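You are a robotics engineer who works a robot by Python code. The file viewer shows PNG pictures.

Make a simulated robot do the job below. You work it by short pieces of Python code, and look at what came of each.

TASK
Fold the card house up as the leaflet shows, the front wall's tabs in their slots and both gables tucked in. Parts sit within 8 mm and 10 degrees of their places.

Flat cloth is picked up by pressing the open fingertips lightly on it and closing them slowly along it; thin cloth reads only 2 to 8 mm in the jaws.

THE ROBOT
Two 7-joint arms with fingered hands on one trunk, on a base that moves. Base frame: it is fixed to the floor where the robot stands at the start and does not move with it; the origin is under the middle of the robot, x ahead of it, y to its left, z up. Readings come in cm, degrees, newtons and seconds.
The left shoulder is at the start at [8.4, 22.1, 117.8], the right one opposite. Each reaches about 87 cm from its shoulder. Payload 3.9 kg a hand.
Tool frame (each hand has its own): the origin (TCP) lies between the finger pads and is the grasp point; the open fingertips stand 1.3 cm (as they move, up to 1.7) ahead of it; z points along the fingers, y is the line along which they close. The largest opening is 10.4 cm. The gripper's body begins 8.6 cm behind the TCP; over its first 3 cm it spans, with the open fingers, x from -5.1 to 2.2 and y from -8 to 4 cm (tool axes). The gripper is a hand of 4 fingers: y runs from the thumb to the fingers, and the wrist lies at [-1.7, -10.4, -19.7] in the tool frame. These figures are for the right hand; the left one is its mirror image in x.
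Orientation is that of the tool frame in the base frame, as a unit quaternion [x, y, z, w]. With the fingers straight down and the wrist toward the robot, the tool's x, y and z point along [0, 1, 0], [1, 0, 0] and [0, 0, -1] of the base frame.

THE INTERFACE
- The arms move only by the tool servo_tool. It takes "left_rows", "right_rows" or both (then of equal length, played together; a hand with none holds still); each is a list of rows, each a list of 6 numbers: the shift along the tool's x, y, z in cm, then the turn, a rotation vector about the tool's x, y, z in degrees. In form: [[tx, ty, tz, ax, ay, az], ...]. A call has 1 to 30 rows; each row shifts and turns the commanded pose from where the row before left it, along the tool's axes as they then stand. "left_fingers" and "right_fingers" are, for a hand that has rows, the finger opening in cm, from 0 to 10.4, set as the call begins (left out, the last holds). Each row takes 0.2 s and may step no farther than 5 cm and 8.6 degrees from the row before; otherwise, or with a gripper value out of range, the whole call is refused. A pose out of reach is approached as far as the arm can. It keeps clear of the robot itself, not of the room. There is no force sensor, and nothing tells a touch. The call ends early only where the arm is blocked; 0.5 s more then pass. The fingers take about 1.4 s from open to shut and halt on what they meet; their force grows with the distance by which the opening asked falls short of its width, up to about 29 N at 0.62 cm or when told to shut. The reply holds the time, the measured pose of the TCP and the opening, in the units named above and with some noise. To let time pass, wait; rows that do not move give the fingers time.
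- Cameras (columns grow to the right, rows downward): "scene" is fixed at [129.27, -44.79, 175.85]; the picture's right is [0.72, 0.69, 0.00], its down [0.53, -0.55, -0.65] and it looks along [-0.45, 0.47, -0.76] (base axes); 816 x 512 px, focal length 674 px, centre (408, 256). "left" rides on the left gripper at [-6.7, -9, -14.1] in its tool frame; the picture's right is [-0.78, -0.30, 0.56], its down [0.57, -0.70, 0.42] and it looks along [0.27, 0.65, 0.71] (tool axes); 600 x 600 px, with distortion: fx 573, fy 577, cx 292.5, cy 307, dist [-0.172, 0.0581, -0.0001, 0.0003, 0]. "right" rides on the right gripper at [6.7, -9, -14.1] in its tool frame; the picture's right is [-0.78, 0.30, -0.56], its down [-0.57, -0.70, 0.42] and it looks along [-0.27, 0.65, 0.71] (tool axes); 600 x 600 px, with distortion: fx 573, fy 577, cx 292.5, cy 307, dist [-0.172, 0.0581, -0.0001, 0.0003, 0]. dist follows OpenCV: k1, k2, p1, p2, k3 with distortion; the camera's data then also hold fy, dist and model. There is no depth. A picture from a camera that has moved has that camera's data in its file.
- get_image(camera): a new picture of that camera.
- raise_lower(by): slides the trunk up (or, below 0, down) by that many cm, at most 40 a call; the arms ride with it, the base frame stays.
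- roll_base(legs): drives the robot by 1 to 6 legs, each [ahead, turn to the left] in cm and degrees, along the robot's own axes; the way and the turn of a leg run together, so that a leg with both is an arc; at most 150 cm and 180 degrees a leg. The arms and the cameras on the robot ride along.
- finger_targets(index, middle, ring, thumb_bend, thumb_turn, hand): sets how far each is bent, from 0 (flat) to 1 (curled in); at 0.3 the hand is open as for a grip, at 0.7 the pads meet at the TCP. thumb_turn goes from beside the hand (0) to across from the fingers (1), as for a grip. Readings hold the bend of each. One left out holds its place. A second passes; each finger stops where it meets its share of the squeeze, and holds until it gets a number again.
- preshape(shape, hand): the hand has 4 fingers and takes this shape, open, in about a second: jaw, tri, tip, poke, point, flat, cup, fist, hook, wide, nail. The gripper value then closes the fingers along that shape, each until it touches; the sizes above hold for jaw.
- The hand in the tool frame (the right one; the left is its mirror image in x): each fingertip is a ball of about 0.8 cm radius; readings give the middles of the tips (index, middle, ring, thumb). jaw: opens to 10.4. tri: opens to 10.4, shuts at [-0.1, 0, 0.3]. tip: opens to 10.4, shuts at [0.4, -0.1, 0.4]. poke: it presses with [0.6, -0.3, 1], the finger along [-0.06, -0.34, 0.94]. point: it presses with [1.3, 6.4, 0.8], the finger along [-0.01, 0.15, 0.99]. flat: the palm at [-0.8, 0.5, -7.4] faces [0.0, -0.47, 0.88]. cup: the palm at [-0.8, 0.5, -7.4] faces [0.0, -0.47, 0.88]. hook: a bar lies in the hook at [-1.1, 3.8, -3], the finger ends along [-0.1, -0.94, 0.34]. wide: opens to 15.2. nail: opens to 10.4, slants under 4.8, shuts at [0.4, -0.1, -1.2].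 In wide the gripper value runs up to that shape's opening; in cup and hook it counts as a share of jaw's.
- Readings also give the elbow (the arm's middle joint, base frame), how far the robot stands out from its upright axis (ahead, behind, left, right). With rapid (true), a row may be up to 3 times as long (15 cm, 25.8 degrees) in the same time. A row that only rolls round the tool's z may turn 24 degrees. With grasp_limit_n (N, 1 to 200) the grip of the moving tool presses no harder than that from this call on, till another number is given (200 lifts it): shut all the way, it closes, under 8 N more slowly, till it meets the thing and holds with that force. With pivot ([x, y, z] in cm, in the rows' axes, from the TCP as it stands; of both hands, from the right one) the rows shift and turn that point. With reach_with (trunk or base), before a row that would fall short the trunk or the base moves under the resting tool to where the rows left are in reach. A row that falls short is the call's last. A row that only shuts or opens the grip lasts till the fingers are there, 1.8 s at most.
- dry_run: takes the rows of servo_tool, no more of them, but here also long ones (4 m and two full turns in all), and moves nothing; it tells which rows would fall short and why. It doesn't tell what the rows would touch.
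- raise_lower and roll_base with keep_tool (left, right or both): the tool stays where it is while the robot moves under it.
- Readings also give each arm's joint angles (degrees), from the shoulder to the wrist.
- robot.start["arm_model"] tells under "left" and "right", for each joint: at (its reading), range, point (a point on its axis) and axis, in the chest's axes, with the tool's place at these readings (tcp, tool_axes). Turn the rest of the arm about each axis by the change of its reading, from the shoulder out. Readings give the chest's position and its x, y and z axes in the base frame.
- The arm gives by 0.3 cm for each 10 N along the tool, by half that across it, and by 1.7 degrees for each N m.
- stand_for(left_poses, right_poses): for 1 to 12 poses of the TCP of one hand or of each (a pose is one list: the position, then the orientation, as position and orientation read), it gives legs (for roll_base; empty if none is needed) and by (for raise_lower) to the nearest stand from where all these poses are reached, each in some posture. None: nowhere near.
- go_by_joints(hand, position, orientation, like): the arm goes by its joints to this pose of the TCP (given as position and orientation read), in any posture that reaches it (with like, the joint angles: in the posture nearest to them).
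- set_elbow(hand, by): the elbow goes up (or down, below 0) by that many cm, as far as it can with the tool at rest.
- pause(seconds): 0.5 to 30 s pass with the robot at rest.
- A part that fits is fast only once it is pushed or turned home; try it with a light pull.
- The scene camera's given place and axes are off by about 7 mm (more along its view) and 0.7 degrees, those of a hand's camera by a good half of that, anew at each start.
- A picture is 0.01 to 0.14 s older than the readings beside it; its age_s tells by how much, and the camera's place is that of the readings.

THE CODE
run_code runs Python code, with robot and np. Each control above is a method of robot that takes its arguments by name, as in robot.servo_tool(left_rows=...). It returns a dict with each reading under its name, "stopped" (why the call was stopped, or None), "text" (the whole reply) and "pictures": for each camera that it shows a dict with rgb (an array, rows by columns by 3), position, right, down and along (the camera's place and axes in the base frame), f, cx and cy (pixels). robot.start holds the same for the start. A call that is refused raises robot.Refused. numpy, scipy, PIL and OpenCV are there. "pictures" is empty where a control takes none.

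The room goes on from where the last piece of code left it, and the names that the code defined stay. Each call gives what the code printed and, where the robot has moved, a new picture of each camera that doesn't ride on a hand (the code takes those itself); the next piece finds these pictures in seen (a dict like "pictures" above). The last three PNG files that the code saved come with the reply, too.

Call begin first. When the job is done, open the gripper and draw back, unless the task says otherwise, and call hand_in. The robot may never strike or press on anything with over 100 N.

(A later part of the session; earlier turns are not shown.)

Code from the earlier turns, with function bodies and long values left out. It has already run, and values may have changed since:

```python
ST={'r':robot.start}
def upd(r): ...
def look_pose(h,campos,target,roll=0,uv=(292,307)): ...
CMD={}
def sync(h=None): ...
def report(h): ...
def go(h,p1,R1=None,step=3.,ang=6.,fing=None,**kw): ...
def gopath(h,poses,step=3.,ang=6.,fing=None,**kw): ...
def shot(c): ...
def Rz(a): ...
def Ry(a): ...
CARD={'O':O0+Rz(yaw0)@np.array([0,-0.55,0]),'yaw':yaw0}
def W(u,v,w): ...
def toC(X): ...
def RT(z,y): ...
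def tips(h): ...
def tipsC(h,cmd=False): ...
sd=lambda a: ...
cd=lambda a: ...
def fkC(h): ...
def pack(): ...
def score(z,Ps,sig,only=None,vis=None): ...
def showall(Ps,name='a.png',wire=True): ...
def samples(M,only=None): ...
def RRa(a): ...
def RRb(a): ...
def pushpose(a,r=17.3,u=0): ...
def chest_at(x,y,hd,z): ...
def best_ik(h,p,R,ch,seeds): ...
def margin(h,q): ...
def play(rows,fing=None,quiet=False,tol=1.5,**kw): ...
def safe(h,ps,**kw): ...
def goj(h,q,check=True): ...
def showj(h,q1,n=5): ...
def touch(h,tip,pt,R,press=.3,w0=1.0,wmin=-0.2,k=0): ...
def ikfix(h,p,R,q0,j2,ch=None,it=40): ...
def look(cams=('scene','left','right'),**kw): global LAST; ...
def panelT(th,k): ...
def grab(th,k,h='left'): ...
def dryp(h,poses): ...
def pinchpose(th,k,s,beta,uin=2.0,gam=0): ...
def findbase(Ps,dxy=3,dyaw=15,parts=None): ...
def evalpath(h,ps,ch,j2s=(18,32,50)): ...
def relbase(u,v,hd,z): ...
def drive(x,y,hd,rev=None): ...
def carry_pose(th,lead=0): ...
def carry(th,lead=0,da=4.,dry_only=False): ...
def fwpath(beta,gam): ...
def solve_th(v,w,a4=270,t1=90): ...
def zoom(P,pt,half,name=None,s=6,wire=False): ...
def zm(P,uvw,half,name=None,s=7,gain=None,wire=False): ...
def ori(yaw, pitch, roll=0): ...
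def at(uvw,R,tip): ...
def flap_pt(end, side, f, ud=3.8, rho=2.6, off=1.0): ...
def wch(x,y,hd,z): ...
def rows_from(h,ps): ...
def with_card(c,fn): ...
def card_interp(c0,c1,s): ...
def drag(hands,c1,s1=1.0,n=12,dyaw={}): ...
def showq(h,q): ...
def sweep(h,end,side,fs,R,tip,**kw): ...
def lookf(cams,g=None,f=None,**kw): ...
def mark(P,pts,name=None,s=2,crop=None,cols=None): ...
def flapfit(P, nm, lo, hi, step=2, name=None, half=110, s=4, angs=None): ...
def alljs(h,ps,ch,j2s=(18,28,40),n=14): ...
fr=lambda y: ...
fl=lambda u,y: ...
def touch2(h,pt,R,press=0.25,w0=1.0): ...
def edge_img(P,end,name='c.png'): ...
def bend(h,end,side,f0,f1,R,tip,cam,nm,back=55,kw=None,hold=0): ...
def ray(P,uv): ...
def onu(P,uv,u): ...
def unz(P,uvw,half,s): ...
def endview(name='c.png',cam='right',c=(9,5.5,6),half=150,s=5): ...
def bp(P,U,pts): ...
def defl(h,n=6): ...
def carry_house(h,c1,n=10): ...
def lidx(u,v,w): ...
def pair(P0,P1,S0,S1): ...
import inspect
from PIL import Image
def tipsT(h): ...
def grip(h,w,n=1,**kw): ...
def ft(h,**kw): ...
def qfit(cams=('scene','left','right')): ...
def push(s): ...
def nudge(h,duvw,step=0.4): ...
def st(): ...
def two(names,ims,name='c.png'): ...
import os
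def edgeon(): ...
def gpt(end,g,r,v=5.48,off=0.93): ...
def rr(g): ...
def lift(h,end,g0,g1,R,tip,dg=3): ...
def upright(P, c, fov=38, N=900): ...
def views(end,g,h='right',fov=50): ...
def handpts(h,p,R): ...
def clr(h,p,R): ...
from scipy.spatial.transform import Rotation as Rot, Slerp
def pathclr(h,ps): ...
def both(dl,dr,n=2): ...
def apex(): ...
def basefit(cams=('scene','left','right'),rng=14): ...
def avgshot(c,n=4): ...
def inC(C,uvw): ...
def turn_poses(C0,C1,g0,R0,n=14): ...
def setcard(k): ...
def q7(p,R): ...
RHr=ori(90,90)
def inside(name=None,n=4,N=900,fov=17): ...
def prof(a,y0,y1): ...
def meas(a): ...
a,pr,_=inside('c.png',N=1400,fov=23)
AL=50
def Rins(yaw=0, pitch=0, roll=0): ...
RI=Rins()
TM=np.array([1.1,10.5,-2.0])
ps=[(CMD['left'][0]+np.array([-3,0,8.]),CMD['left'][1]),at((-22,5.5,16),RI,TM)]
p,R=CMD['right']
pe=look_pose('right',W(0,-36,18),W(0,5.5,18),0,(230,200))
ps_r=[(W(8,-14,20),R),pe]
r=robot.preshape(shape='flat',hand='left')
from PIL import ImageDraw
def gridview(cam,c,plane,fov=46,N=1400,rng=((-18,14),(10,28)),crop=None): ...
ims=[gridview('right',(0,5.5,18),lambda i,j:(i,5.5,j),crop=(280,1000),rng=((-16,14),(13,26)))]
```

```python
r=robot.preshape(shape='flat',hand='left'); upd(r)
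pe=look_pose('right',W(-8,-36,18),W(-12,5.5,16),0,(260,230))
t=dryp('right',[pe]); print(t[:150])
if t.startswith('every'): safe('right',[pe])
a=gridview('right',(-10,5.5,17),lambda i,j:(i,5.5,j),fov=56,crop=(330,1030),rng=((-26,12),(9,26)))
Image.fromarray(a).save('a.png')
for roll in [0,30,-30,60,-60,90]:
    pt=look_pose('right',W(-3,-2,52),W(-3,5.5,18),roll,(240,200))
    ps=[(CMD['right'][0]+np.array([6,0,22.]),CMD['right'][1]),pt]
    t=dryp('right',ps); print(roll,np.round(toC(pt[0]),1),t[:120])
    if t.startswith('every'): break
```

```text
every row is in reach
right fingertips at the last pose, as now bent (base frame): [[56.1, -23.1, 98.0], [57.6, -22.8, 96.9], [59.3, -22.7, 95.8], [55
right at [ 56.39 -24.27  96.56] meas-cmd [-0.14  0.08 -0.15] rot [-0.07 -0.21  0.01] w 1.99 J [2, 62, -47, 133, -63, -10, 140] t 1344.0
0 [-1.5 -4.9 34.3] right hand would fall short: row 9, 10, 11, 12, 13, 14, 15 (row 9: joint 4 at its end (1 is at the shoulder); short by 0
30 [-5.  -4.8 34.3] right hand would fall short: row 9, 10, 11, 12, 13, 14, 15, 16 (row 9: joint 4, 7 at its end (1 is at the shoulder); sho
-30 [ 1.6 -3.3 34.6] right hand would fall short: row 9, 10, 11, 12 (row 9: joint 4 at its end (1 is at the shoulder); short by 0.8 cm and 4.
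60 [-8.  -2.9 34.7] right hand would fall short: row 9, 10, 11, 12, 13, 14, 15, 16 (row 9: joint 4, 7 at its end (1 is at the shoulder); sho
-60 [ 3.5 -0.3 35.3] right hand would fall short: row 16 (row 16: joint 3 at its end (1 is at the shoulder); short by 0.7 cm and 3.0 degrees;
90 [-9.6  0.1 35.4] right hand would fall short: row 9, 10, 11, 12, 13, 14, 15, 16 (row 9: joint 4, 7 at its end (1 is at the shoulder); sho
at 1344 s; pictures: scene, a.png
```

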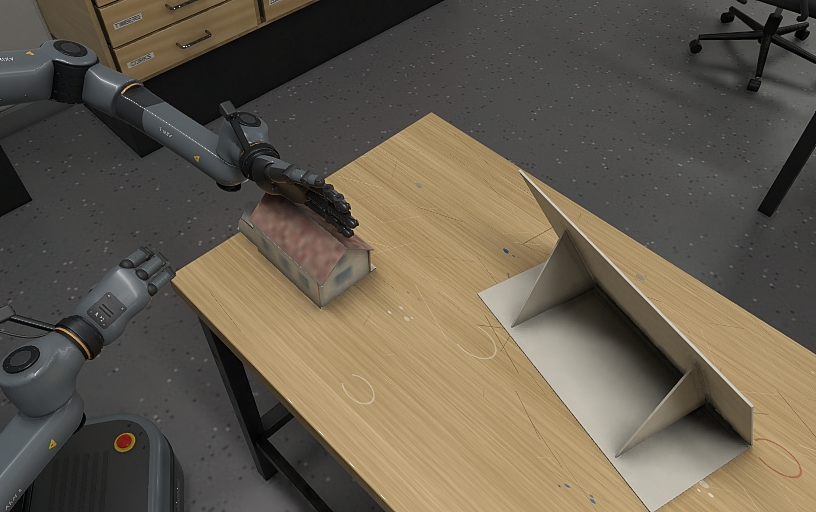

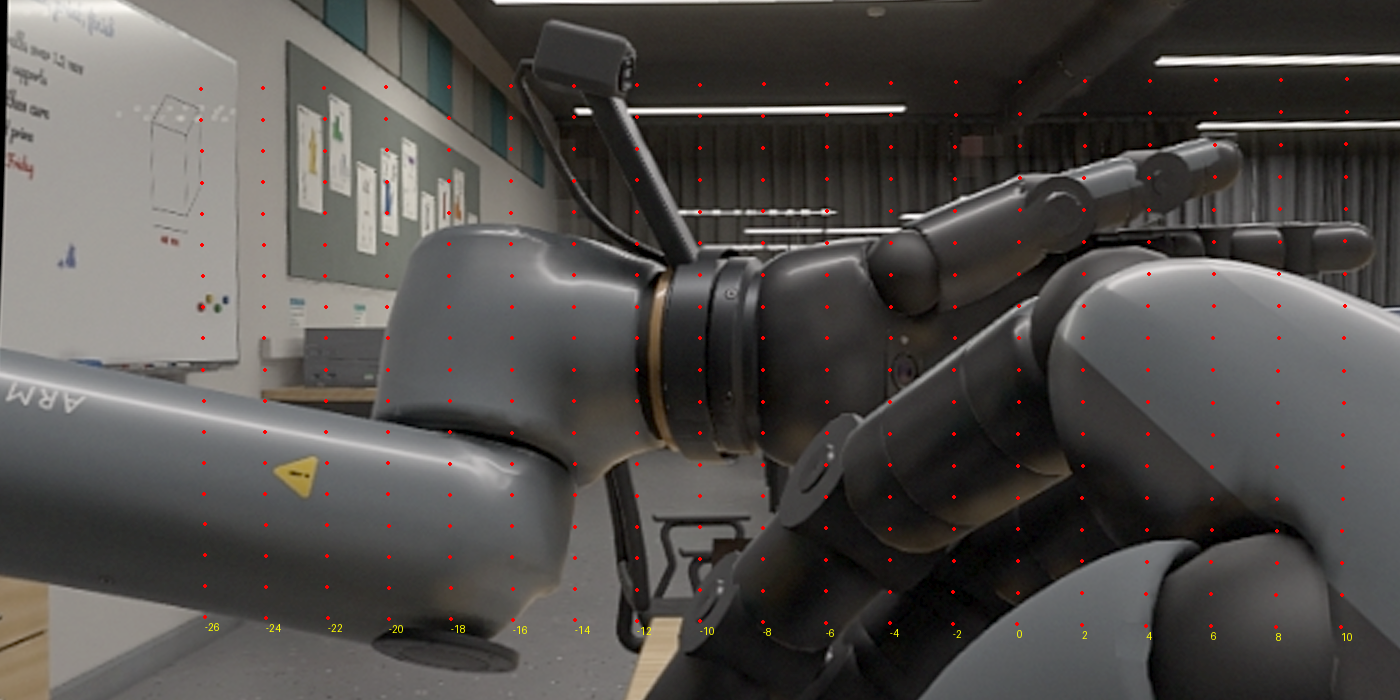

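```python
am=robot.start['arm_model']['left']
print(am.keys() if isinstance(am,dict) else type(am))
print(am)
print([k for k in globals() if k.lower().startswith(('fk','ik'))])
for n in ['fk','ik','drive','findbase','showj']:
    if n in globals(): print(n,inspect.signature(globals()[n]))
print({k:ST[k] for k in ST if 'chest' in k or 'robot' in k or 'joint' in k or 'stands' in k})
```

```text
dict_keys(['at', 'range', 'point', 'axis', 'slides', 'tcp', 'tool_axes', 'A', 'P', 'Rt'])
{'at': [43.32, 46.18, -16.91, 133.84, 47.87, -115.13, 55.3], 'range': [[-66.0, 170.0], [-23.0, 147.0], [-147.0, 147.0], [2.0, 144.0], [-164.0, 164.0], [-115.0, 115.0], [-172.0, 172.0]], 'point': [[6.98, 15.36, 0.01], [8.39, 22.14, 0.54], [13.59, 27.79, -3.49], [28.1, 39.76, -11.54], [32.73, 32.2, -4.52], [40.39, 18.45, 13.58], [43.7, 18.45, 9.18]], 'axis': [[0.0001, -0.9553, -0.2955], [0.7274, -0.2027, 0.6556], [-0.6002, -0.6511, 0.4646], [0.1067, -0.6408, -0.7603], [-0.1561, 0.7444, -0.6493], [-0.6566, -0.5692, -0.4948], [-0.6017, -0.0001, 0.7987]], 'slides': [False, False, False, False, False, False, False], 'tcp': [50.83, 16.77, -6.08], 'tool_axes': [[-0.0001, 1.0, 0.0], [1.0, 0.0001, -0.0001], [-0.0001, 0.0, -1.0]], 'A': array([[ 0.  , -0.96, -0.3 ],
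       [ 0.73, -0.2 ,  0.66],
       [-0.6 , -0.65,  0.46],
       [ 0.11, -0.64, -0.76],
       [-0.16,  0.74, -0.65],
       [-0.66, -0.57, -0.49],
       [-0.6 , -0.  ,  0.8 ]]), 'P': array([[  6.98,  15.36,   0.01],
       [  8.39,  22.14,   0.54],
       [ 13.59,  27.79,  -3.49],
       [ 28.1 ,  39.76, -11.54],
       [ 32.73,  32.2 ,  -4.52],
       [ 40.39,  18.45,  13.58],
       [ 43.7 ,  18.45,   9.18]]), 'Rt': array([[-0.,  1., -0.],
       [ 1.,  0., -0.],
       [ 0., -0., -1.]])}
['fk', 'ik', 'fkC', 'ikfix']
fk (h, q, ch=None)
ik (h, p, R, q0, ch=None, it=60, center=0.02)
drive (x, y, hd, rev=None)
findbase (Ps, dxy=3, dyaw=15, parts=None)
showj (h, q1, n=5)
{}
at 1344 s; pictures: none, as the robot has not moved
```

```python
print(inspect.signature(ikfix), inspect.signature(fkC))
A_=np.array(am['axis']);P_=np.array(am['point']);Q0=np.array(am['at']);RNG=np.array(am['range'])
def frames(q,ch):
    # returns joint points, axes (world), tcp, R
    Rc=np.eye(3);tc=np.zeros(3);pts=[];axs=[]
    for i in range(7):
        a=A_[i]/np.linalg.norm(A_[i]);p=P_[i]
        pts.append(Rc@p+tc);axs.append(Rc@a)
        Ri=Rot.from_rotvec(a*np.radians(q[i]-Q0[i])).as_matrix()
        tc=Rc@(p-Ri@p)+tc;Rc=Rc@Ri
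    tcp=Rc@np.array(am['tcp'])+tc;Rt=Rc@np.array(am['tool_axes']).T
    c,Rch=ch
    return np.array([c+Rch@p for p in pts]),np.array([Rch@a for a in axs]),c+Rch@tcp,Rch@Rt
def mych(x,y,hd,z): return (np.array([x,y,z]),Rz(hd))
q=[45,53,-60,90,0,30,154]
pts,axs,tcp,Rt=frames(q,mych(35.75,-57.05,55,116.6))
print(np.round(tcp,1),np.round(CMD['left'][0],1),np.round(axs[5],2),np.round(pts[3],1),np.round(pts[5],1))
from scipy.optimize import least_squares
def solve(p,R,ch,q0,j7=None):
    def f(q):
        _,_,t,Rt=frames(q,ch)
        e=list(t-p)+list(Rot.from_matrix(Rt@R.T).as_rotvec()*30)
        if j7 is not None: e.append((q[6]-j7)*0.1)
        return e
    s=least_squares(f,np.clip(q0,RNG[:,0]+3,RNG[:,1]-3),bounds=(RNG[:,0]+2,RNG[:,1]-2))
    return s.x,np.abs(s.fun[:6]).max()
Ri=Rins(0,3,0)
pa=at((8,5.7,4.5),Ri,TM)[0]; pb=at((-21,5.7,6),Ri,TM)[0]
for st in [(8.2,-28.4,23.5,116),(0,-25,10,116),(-8,-18,0,116),(-8,-18,0,125),(0,-30,20,125),(-5,-5,-15,120),(5,-35,30,122)]:
    ch=mych(*st); out=[]
    for p in (pb,pa):
        best=None
        for j7 in (64,):
            for q0 in ([0,30,0,100,0,40,64],[40,40,-40,100,30,-40,64],[-30,20,0,110,0,30,64],[60,30,-60,100,100,-40,64]):
                qq,e=solve(p,Ri,ch,np.array(q0,float),j7)
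                sc=e*10+abs(qq[6]-j7)/30
                if best is None or sc<best[0]: best=(sc,qq,e)
        pts,axs,_,_=frames(best[1],ch)
        out.append((np.round(best[1]).astype(int).tolist(),round(best[2],2),np.round(axs[5],2).tolist(),np.round(pts[3]).tolist()))
    print(st); print('   ',out[0]); print('   ',out[1])
```

```text
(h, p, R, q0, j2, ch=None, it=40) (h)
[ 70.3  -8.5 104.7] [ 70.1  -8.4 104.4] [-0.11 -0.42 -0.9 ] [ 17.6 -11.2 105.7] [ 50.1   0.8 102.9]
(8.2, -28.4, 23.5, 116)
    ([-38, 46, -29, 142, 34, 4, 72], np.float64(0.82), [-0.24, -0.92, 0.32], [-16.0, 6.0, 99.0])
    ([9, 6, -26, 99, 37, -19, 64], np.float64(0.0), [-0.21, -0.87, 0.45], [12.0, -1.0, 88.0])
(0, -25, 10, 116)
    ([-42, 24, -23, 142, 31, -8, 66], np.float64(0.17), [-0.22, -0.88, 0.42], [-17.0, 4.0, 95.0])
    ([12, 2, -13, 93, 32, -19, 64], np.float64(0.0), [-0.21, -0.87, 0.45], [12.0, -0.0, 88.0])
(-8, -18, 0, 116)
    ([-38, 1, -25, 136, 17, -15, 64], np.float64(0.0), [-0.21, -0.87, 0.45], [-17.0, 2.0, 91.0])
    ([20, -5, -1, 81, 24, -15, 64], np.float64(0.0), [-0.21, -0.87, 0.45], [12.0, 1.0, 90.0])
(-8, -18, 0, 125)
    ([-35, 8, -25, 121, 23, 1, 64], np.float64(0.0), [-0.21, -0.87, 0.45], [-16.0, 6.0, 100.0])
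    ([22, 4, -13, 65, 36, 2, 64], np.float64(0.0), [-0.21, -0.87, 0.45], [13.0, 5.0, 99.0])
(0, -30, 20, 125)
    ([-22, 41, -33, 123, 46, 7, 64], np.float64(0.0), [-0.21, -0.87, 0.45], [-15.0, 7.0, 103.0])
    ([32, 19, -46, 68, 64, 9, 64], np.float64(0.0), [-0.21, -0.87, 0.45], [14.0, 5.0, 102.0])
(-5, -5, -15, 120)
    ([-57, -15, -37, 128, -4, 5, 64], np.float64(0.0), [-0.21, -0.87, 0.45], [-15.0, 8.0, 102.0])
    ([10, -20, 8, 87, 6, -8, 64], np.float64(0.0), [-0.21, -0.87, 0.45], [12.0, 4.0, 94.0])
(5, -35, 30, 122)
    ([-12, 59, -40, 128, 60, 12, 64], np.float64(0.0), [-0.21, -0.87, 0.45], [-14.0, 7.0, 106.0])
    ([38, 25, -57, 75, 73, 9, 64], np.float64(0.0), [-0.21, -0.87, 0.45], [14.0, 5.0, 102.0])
at 1344 s; pictures: none, as the robot has not moved
```

```python
def wrist_of(p,R,h='left'): return p+R@np.array([1.7 if h=='left' else -1.7,-10.4,-19.7])
pa=at((8,5.7,4.5),Ri,TM)[0]; pb=at((-11.5,5.7,5.2),Ri,TM)[0]
res=[]
for x in (0,6,12):
  for y in (-32,-26,-20):
    for hd in (10,20,30):
      for z in (120,128,135):
        ch=mych(x,y,hd,z)
        shr=ch[0]+ch[1]@np.array([8.4,-22.1,0.5])
        dr=np.linalg.norm(wrist_of(W(0,5.5,11),ori(60,90),'right')-shr)
        if dr>63: continue
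        qs=[];ok=True;q0=np.array([10,20,-25,110,40,20,85.])
        for p in (pb,pa):
            qq,e=solve(p,Ri,ch,q0,85); q0=qq
            if e>0.05 or abs(qq[6]-85)>3: ok=False;break
            qs.append(qq)
        if not ok: continue
        qs=np.array(qs); mar=np.min(np.minimum(qs-RNG[:,0],RNG[:,1]-qs))
        res.append((min(abs(qs[:,5])),mar,dr,(x,y,hd,z),np.round(qs).astype(int).tolist()))
res.sort(key=lambda r:-min(r[0],r[1]+5))
for r_ in res[:12]: print(np.round(r_[:3]),r_[3],r_[4])
```

```text
[25. 40. 53.] (12, -32, 30, 135) [[-6, 37, -52, 94, 26, 25, 85], [27, 17, -63, 59, 43, 27, 85]]
[24. 42. 60.] (6, -32, 20, 135) [[-9, 34, -42, 92, 26, 24, 85], [29, 19, -58, 53, 47, 29, 85]]
[24. 46. 57.] (12, -32, 20, 135) [[-18, 38, -41, 98, 24, 28, 85], [14, 23, -48, 69, 35, 24, 85]]
[23. 37. 60.] (12, -32, 10, 135) [[-29, 36, -32, 100, 22, 31, 85], [2, 27, -36, 76, 31, 23, 85]]
[22. 30. 49.] (12, -26, 30, 135) [[-12, 28, -50, 95, 16, 22, 85], [19, 7, -53, 59, 28, 22, 85]]
[21. 36. 60.] (6, -26, 10, 135) [[-24, 23, -32, 96, 14, 23, 85], [11, 13, -33, 64, 25, 21, 85]]
[20. 31. 57.] (6, -26, 20, 135) [[-14, 23, -41, 92, 15, 20, 85], [22, 8, -46, 53, 30, 24, 85]]
[20. 35. 52.] (12, -26, 20, 135) [[-23, 28, -40, 98, 13, 24, 85], [9, 12, -42, 69, 22, 20, 85]]
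[20. 20. 45.] (12, -20, 30, 135) [[-18, 19, -50, 93, 5, 20, 85], [14, -3, -47, 56, 15, 20, 85]]
[19. 25. 57.] (6, -20, 10, 135) [[-26, 12, -32, 95, 4, 21, 85], [9, 2, -28, 62, 12, 19, 85]]
[19. 33. 56.] (12, -26, 10, 135) [[-33, 25, -32, 101, 12, 27, 85], [-1, 15, -32, 77, 20, 19, 85]]
[19. 23. 53.] (6, -26, 30, 135) [[-4, 22, -50, 87, 18, 19, 85], [37, 0, -69, 36, 50, 32, 85]]
at 1344 s; pictures: none, as the robot has not moved
```

```python
r=robot.raise_lower(by=23); upd(r); sync()
print(r['stands out'],r['chest position'])
# draw the left hand in a little
p,R=CMD['left']
safe('left',[(p+np.array([-22,-6,0.]),R)])
r=drive(11,-30,24)
sync(); report('left'); report('right')
r=robot.pause(seconds=0.5); upd(r); print(r['robot x, y, heading'],r['chest position'],r['stands out'])
```

```text
[71.4, 23.9, 48.6, 54.1] [35.88, -56.84, 139.48]
left at [ 48.03 -14.24 127.45] meas-cmd [-0.11 -0.1   0.09] rot [-0.07  0.04  0.07] w 9.59 J [-7, 86, -26, 123, 9, 41, 141] t 1349.5
[[0, -102.27027105780076], [-36.588725039279524, 0], [0, 71.37027105780078]]
None [11.22, -31.0, 23.4] [11.01, -30.92, 139.83]
left at [ 43.92  -0.84 127.38] meas-cmd [0. 0. 0.] rot [0. 0. 0.] w 9.59 J [-6, 86, -26, 123, 9, 41, 141] t 1359.0
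right at [ 45.66 -13.97 119.57] meas-cmd [0. 0. 0.] rot [0. 0. 0.] w 1.99 J [1, 61, -46, 133, -63, -9, 140] t 1359.0
[11.22, -31.0, 23.3] [11.01, -30.94, 139.83] [53.9, 24.4, 58.1, 53.9]
at 1360 s; pictures: scene
```

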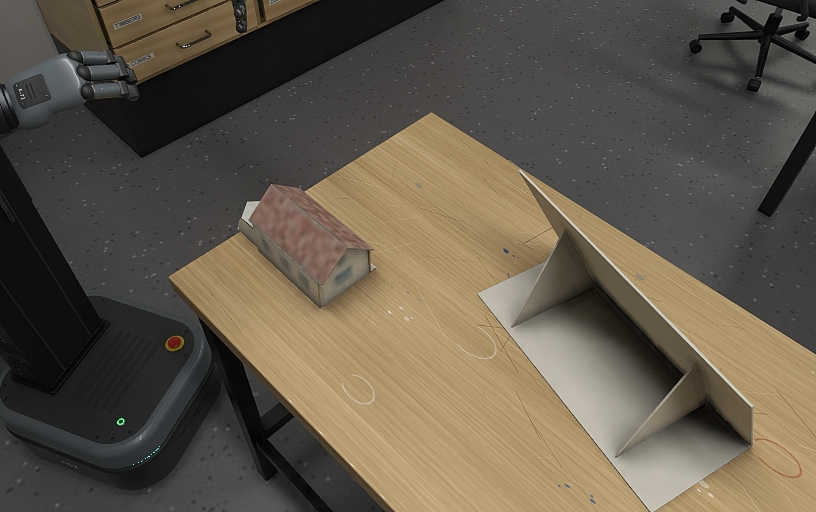

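```python
peR=look_pose('right',W(-14,-30,12),W(-9,5.5,5),-20,(250,210))
print('R',pathclr('right',[peR]),dryp('right',[peR]).split('\n')[0][:200])
for roll in [30,45,15,60]:
    peL=look_pose('left',W(-41,5.5,10),W(-10,5.5,4),roll,(430,240))
    X=np.array([toC(peL[0]+peL[1]@t) for t in tips('left')])
    t=dryp('left',[(peL[0]+np.array([-4,0,14.]),peL[1]),peL]).split('\n')[0][:200]
    print(roll,np.round(X,1).tolist(),t)
    if t.startswith('every'): break
```

```text
R 7.314810144302527 every row is in reach
30 [[-19.4, 11.1, 12.2], [-18.3, 13.8, 12.3], [-19.3, 16.6, 11.8], [-23.8, 8.5, 11.8]] every row is in reach
at 1360 s; pictures: scene
```

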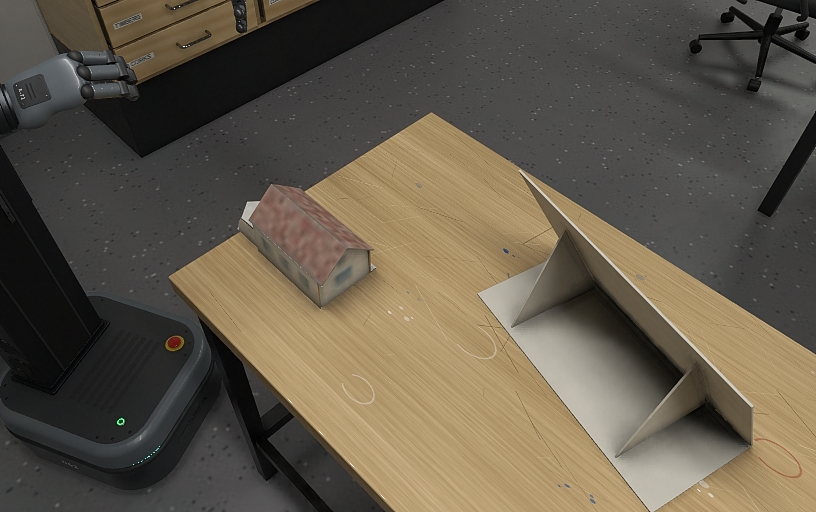

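```python
safe('right',[peR])
safe('left',[(peL[0]+np.array([-4,0,14.]),peL[1]),peL])
basefit(('scene','left','right'))
a,pr,_=inside('c.png',N=1400,fov=23); meas(a); os.remove('a.png')
```

```text
right at [ 56.9  -20.33  88.6 ] meas-cmd [ 0.09 -0.04 -0.04] rot [ 0.02 -0.14  0.21] w 1.99 J [2, 28, -30, 67, -57, 46, 83] t 1362.4
left at [41.21  7.32 89.36] meas-cmd [-0.07 -0.01 -0.16] rot [-0.15  0.17  0.03] w 9.59 J [-27, 23, -14, 88, -32, 28, 47] t 1366.8
FIT O [65.96 -5.58 85.3 ] yaw -3.2 th [88.4 51.5 78.6 49.4] cum [ 88.4 139.9 218.5 267.9] g [-0. 93.] f [93. 94. 92. 92.] tip [11.2  0.2] score 257
th fit [88.4 51.5 78.6 49.4]
flap edges 354 1008 gap 654 walls 90 1260 width 1170
at 1367 s; pictures: scene, b.png, c.png
```

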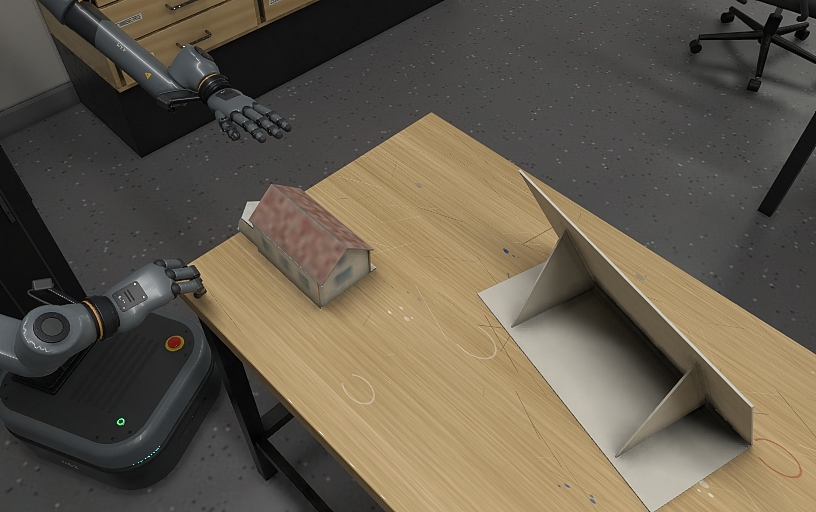

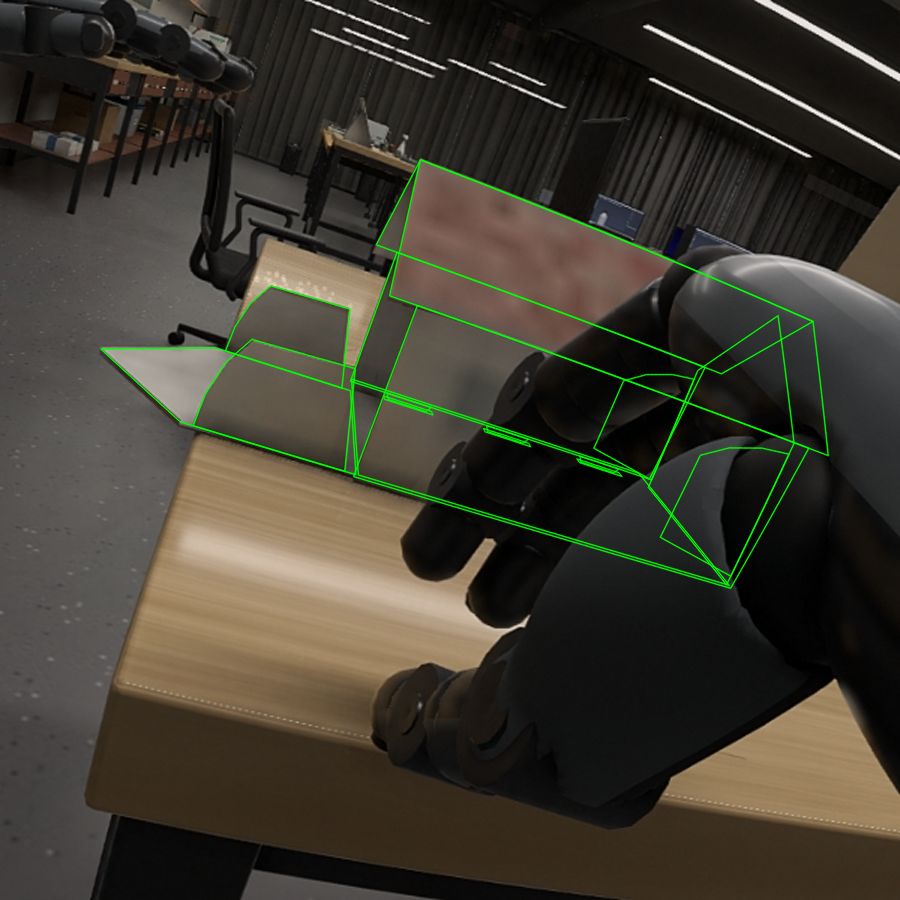

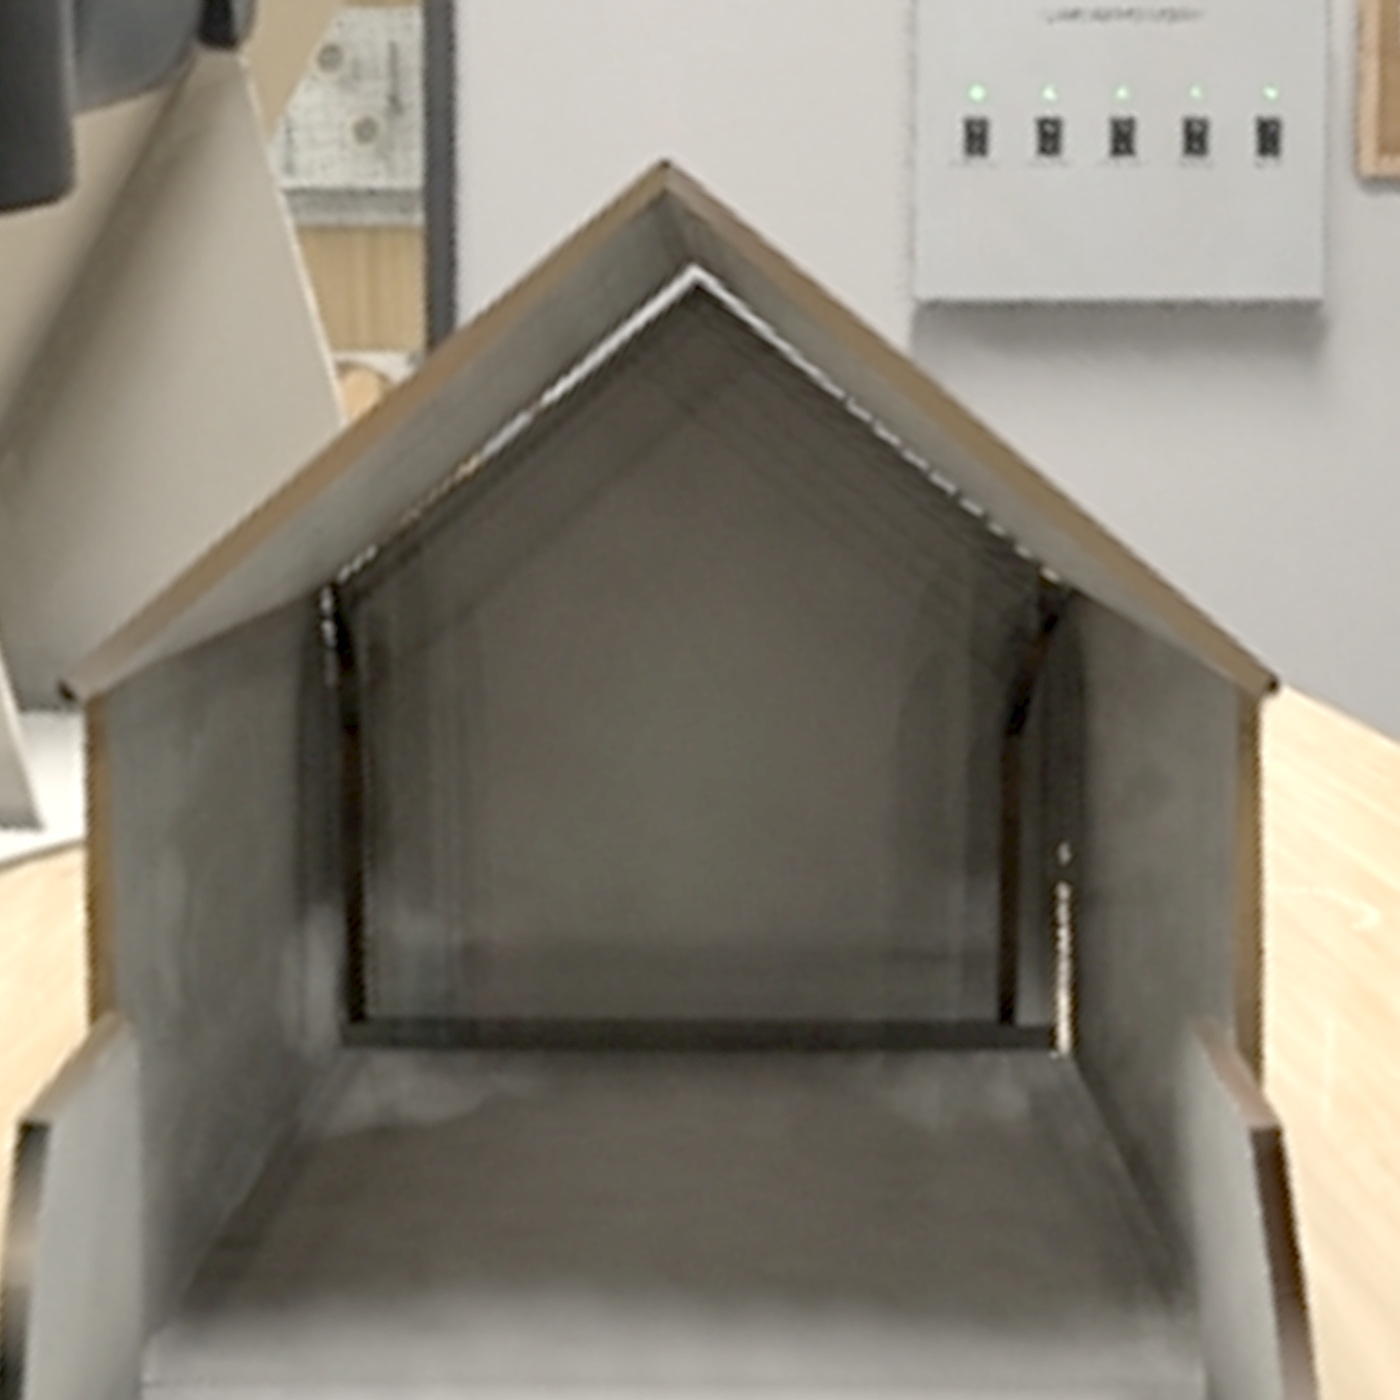

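```python
ea=np.array([0,sd(AL),cd(AL)]); en=np.array([0,cd(AL),-sd(AL)]); eh=np.array([-1.,0,0])
TM=np.array([1.09,10.24,-1.55])
def H(a,n,h): return TM+a*ea+n*en+h*eh
SP=[]
def cap(nm,p,q,r,k=6):
    for t in np.linspace(0,1,k): SP.append((nm,H(*(np.array(p)*(1-t)+np.array(q)*t)),r))
cap('mid',(-10,0.2,0),(-1.5,0,0),0.95); cap('midtip',(0,0,0),(0,0,0),0.8,1)
cap('idx',(-10.3,0.2,2.4),(-2.5,-0.3,2.65),0.95); cap('idxtip',(-1.1,-0.37,2.68),(-1.1,-0.37,2.68),0.82,1)
cap('ring',(-10.3,0.2,-2.4),(-2.5,-0.15,-2.7),0.95); cap('ringtip',(-0.95,-0.17,-2.7),(-0.95,-0.17,-2.7),0.82,1)
cap('palmlo',(-11.5,-0.2,-2.1),(-14,-0.2,-1.9),1.55,3); cap('hypo',(-16,-0.3,-2.1),(-18,-0.3,-2.0),2.05,3); cap('palmhi',(-11.5,-0.2,1.6),(-18,-0.2,1.1),1.8,4)
cap('thmeta',(-15,-2.1,2.0),(-10.3,-1.7,3.45),1.35,4); cap('thumb',(-8.5,-1.5,4.1),(-5.6,-1.1,5.23),0.88,4)
cap('flange',(-20.5,0,-0.6),(-23.5,0,-0.6),3.4,3); cap('wrist',(-27.5,0.6,-0.6),(-27.5,0.6,-0.6),4.4,1)
cap('cam',(-22.8,-2.8,7.8),(-26,-3.5,8.5),1.7,2)
def hclear(p,R,verbose=True):
    out={}
    for nm,c,r in SP:
        u,v,w=toC(p+R@c); ds={}
        du=max(-9.7-u,0)
        dro=(11.3-abs(v-5.5)*0.84-w)*0.766
        if dro>-0.3 or du==0: ds['roof']=np.hypot(max(dro,0) if du>0 else dro,du)*(1 if (dro>0 or du>0) else -1)-r
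        else: ds['roof']=du-r
        du=max(-8.65-u,0); ds['back']=np.hypot(v-0.15,du)-r; ds['front']=np.hypot(10.8-v,du)-r
        du=max(-19.8-u,0); ds['floor']=np.hypot(w,du)-r
        du=max(-14.5-u,u+9.3,0); dw=max(w-3.8,0)
        ds['nb']=np.linalg.norm([du,v-0.7,dw])-r; ds['nf']=np.linalg.norm([du,10.4-v,dw])-r
        du=max(4.6-u,0); dw=max(w-5.2,0); f=np.clip((8.4-u)/3.8,0,1)
        ds['Fb']=np.linalg.norm([du,dw,v-(0.4+0.9*f)])-r; ds['Ff']=np.linalg.norm([du,dw,(10.55-0.6*f)-v])-r
        ds['gable']=8.44-0.05*w-u-r
        for k,d in ds.items():
            if k not in out or d<out[k][0]: out[k]=(round(float(d),2),nm)
    if verbose: print({k:v for k,v in out.items() if v[0]<1.3})
    return out
TH=H(-5.6,-1.1,5.23); TRG=H(-0.95,-0.17,-2.7)
def ins(u,v,w,yaw,pitch,roll): return at((u,v,w),Rins(yaw,pitch,roll),TH)
for args in [(0.9,5.4,9.35,-5,3,-22),(0.9,5.4,9.25,-7,3,-30),(0.9,5.3,9.2,-7,3,-35),(0.9,5.5,9.1,4,3,12),(0.9,5.5,8.9,6,3,21)]:
    p,R=ins(*args); print(args,'ring',np.round(toC(p+R@TRG),2),'mid',np.round(toC(p+R@TM),2)); hclear(p,R)
```

```text
(0.9, 5.4, 9.35, -5, 3, -22) ring [4.94 2.93 1.42] mid [6.11 4.   3.8 ]
{'roof': (0.46, 'thmeta'), 'floor': (0.29, 'wrist'), 'Fb': (0.89, 'ringtip')}
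(0.9, 5.4, 9.25, -7, 3, -30) ring [4.74 1.74 1.68] mid [5.98 3.1  3.88]
{'roof': (0.39, 'thmeta'), 'back': (0.77, 'ringtip'), 'floor': (0.35, 'wrist'), 'nb': (1.01, 'hypo'), 'Fb': (-0.34, 'ringtip')}
(0.9, 5.3, 9.2, -7, 3, -35) ring [4.68 1.02 1.94] mid [5.94 2.57 4.  ]
{'roof': (0.2, 'thmeta'), 'back': (0.05, 'ringtip'), 'floor': (0.46, 'wrist'), 'nb': (0.33, 'hypo'), 'Fb': (-0.56, 'ringtip')}
(0.9, 5.5, 9.1, 4, 3, 12) ring [4.96 8.35 1.3 ] mid [6.07 8.03 3.93]
{'roof': (0.81, 'thumb'), 'floor': (0.44, 'ring'), 'nf': (0.33, 'flange'), 'Ff': (0.84, 'ringtip')}
(0.9, 5.5, 8.9, 6, 3, 21) ring [4.76 9.64 1.6 ] mid [5.92 8.95 4.12]
{'roof': (0.96, 'thumb'), 'front': (0.34, 'ringtip'), 'floor': (0.73, 'ring'), 'nf': (0.09, 'flange'), 'Ff': (-0.48, 'ringtip')}
at 1367 s; pictures: none, as the robot has not moved
```

```python
A0=(5.45,9.45,-5,4.5,-22)
p,R=ins(1.6,*A0); hclear(p,R)
def curq(h):
    r=robot.pause(seconds=0.5); upd(r); ch=(np.array(r['chest position']),np.array(r['chest axes']).T)
    return np.array(r[h+'_joint angles']),ch
def fore():
    q,ch=curq('left'); pts,axs,_,_=frames(q,ch)
    print('J',np.round(q).astype(int).tolist(),'offset dir',np.round(Rz(-CARD['yaw'])@axs[5],2),'elbow',np.round(toC(pts[3]),1))
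ps=[ins(-19,5.45,19,*A0[2:]),ins(-18,5.45,11,*A0[2:])]
print(dryp('left',ps+[ins(-18,*A0),ins(1.6,*A0)])[:200])
safe('left',ps[:1]); fore()
```

```text
{'roof': (0.33, 'thmeta'), 'floor': (0.57, 'ring'), 'Fb': (1.03, 'ring'), 'gable': (0.78, 'midtip')}
every row is in reach
left fingertips at the last pose, as now bent (base frame): [[71.9, -0.5, 91.5], [72.8, -1.4, 88.8], [71.4, -2.5, 86.4], [67.8, 0.2, 94.5]]
left at [ 44.82  -6.54 102.97] meas-cmd [-0.03  0.   -0.09] rot [-0.11  0.09 -0.01] w 9.59 J [-20, 39, -39, 103, 5, 28, 123] t 1370.7
J [-20, 39, -39, 103, 5, 28, 123] offset dir [-0.29 -0.94 -0.19] elbow [-71.8   5.7  31.8]
at 1371 s; pictures: scene
```

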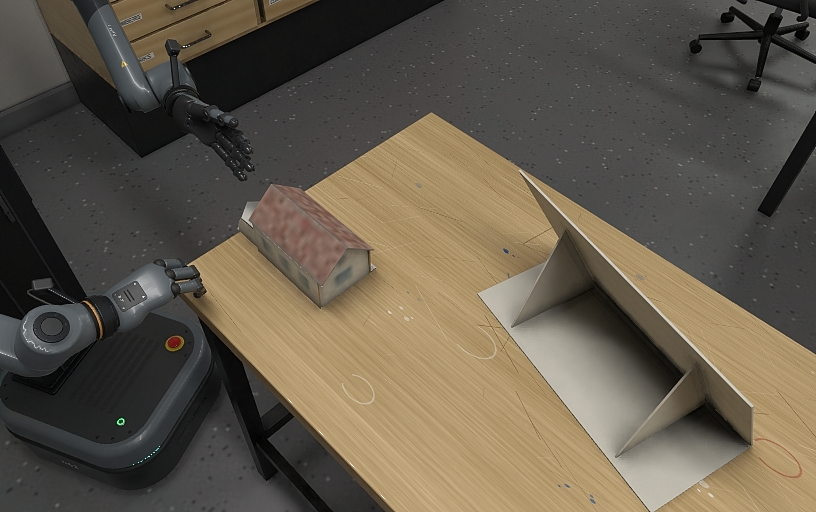

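```python
gopath('left',[ps[1],ins(-17,5.45,9.7,*A0[2:])],step=1.5)
fore(); print(np.round(tipsC('left'),2).tolist())
def sidev(name='c.png',c=(-13,5.5,5.5),fov=40):
    a,_=upright(shot('right'),c,fov,1000); a=np.clip(255*(a/255.)**0.7,0,255).astype(np.uint8)
    b=np.array(Image.fromarray(shot('left')['rgb']).resize((1000,1000),Image.LANCZOS)); b=np.clip(255*(b/255.)**0.7,0,255).astype(np.uint8)
    Image.fromarray(np.hstack([a,b])).save(name)
sidev()
```

```text
left at [46.78 -6.65 93.88] meas-cmd [-0.07  0.01  0.12] rot [ 0.18  0.1  -0.1 ] w 9.59 J [-10, 30, -45, 78, 7, 40, 121] t 1373.3
J [-10, 30, -45, 78, 7, 40, 121] offset dir [-0.29 -0.95 -0.15] elbow [-65.6   4.4  28.4]
[[-12.84, 5.33, 6.64], [-12.0, 4.61, 3.93], [-13.24, 3.49, 1.49], [-17.06, 5.94, 9.6]]
at 1374 s; pictures: scene, c.png
```

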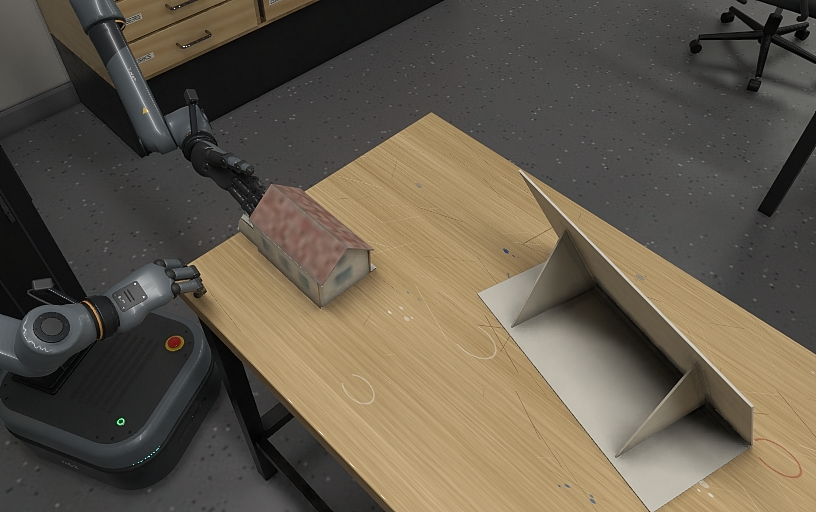

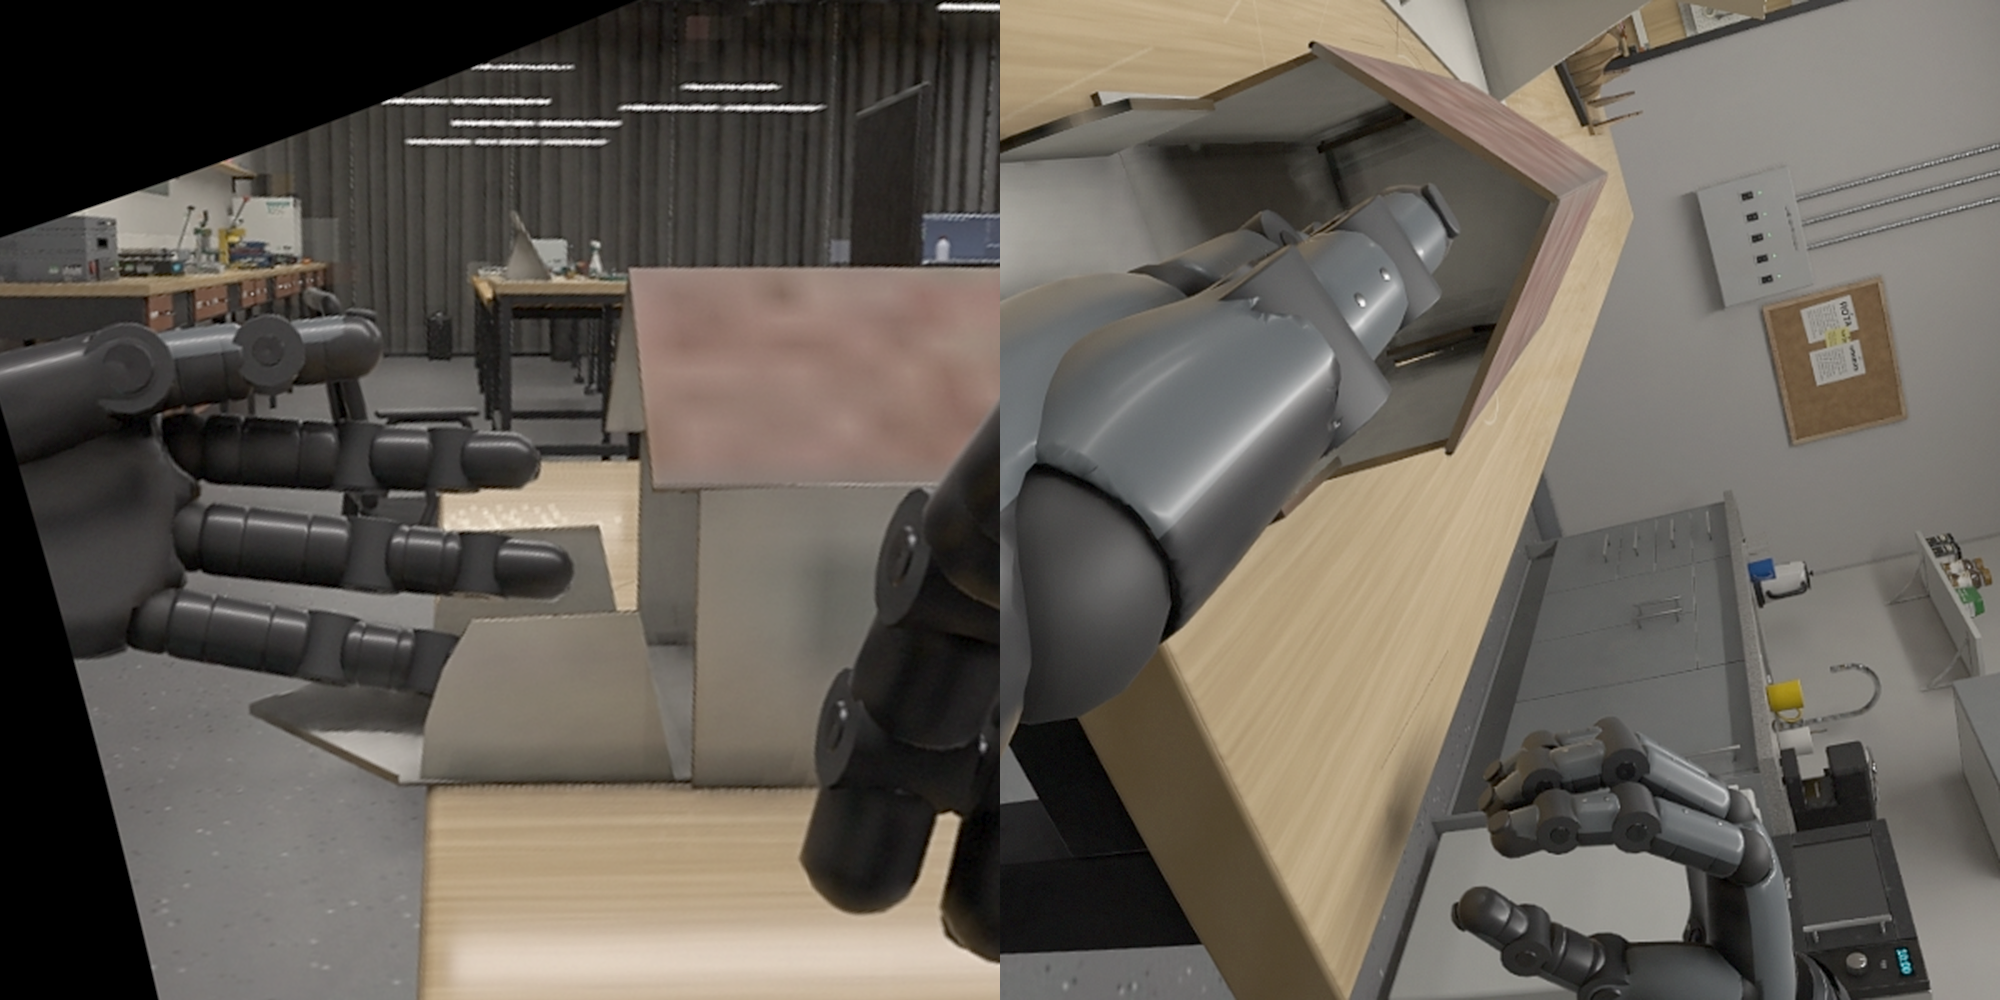

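```python
T=tips('left'); print(np.round(T,2).tolist())
dn=(T[1]-TM)@en; print('dn',dn)
TM=TM+dn*en; SP=[(nm,c+dn*en,r) for nm,c,r in SP]
TH=T[3].copy(); TRG=T[2].copy()
A0=(5.6,9.35,-5,4.5,-22)
hclear(*ins(1.6,*A0))
gopath('left',[ins(-16.5,*A0),ins(-6,*A0)],step=1.0)
fore(); print(np.round(tipsC('left'),2).tolist())
sidev()
```

```text
[[-1.59, 9.47, -2.41], [1.09, 10.56, -1.98], [3.89, 9.72, -2.43], [-4.1, 5.55, -4.71]]
dn 0.5350911456408532
{'roof': (0.51, 'thumb'), 'floor': (0.5, 'ring'), 'nf': (1.24, 'flange'), 'Fb': (1.2, 'ring'), 'gable': (0.76, 'midtip')}
left at [57.64 -7.46 93.71] meas-cmd [-0.18  0.11  0.07] rot [ 0.18  0.1  -0.1 ] w 9.59 J [7, 20, -48, 62, 11, 38, 122] t 1376.5
J [6, 20, -48, 62, 11, 38, 122] offset dir [-0.29 -0.94 -0.17] elbow [-55.8   3.9  26.9]
[[-1.96, 5.08, 6.52], [-1.12, 4.35, 3.81], [-2.36, 3.23, 1.37], [-6.18, 5.69, 9.48]]
at 1377 s; pictures: scene, c.png
```

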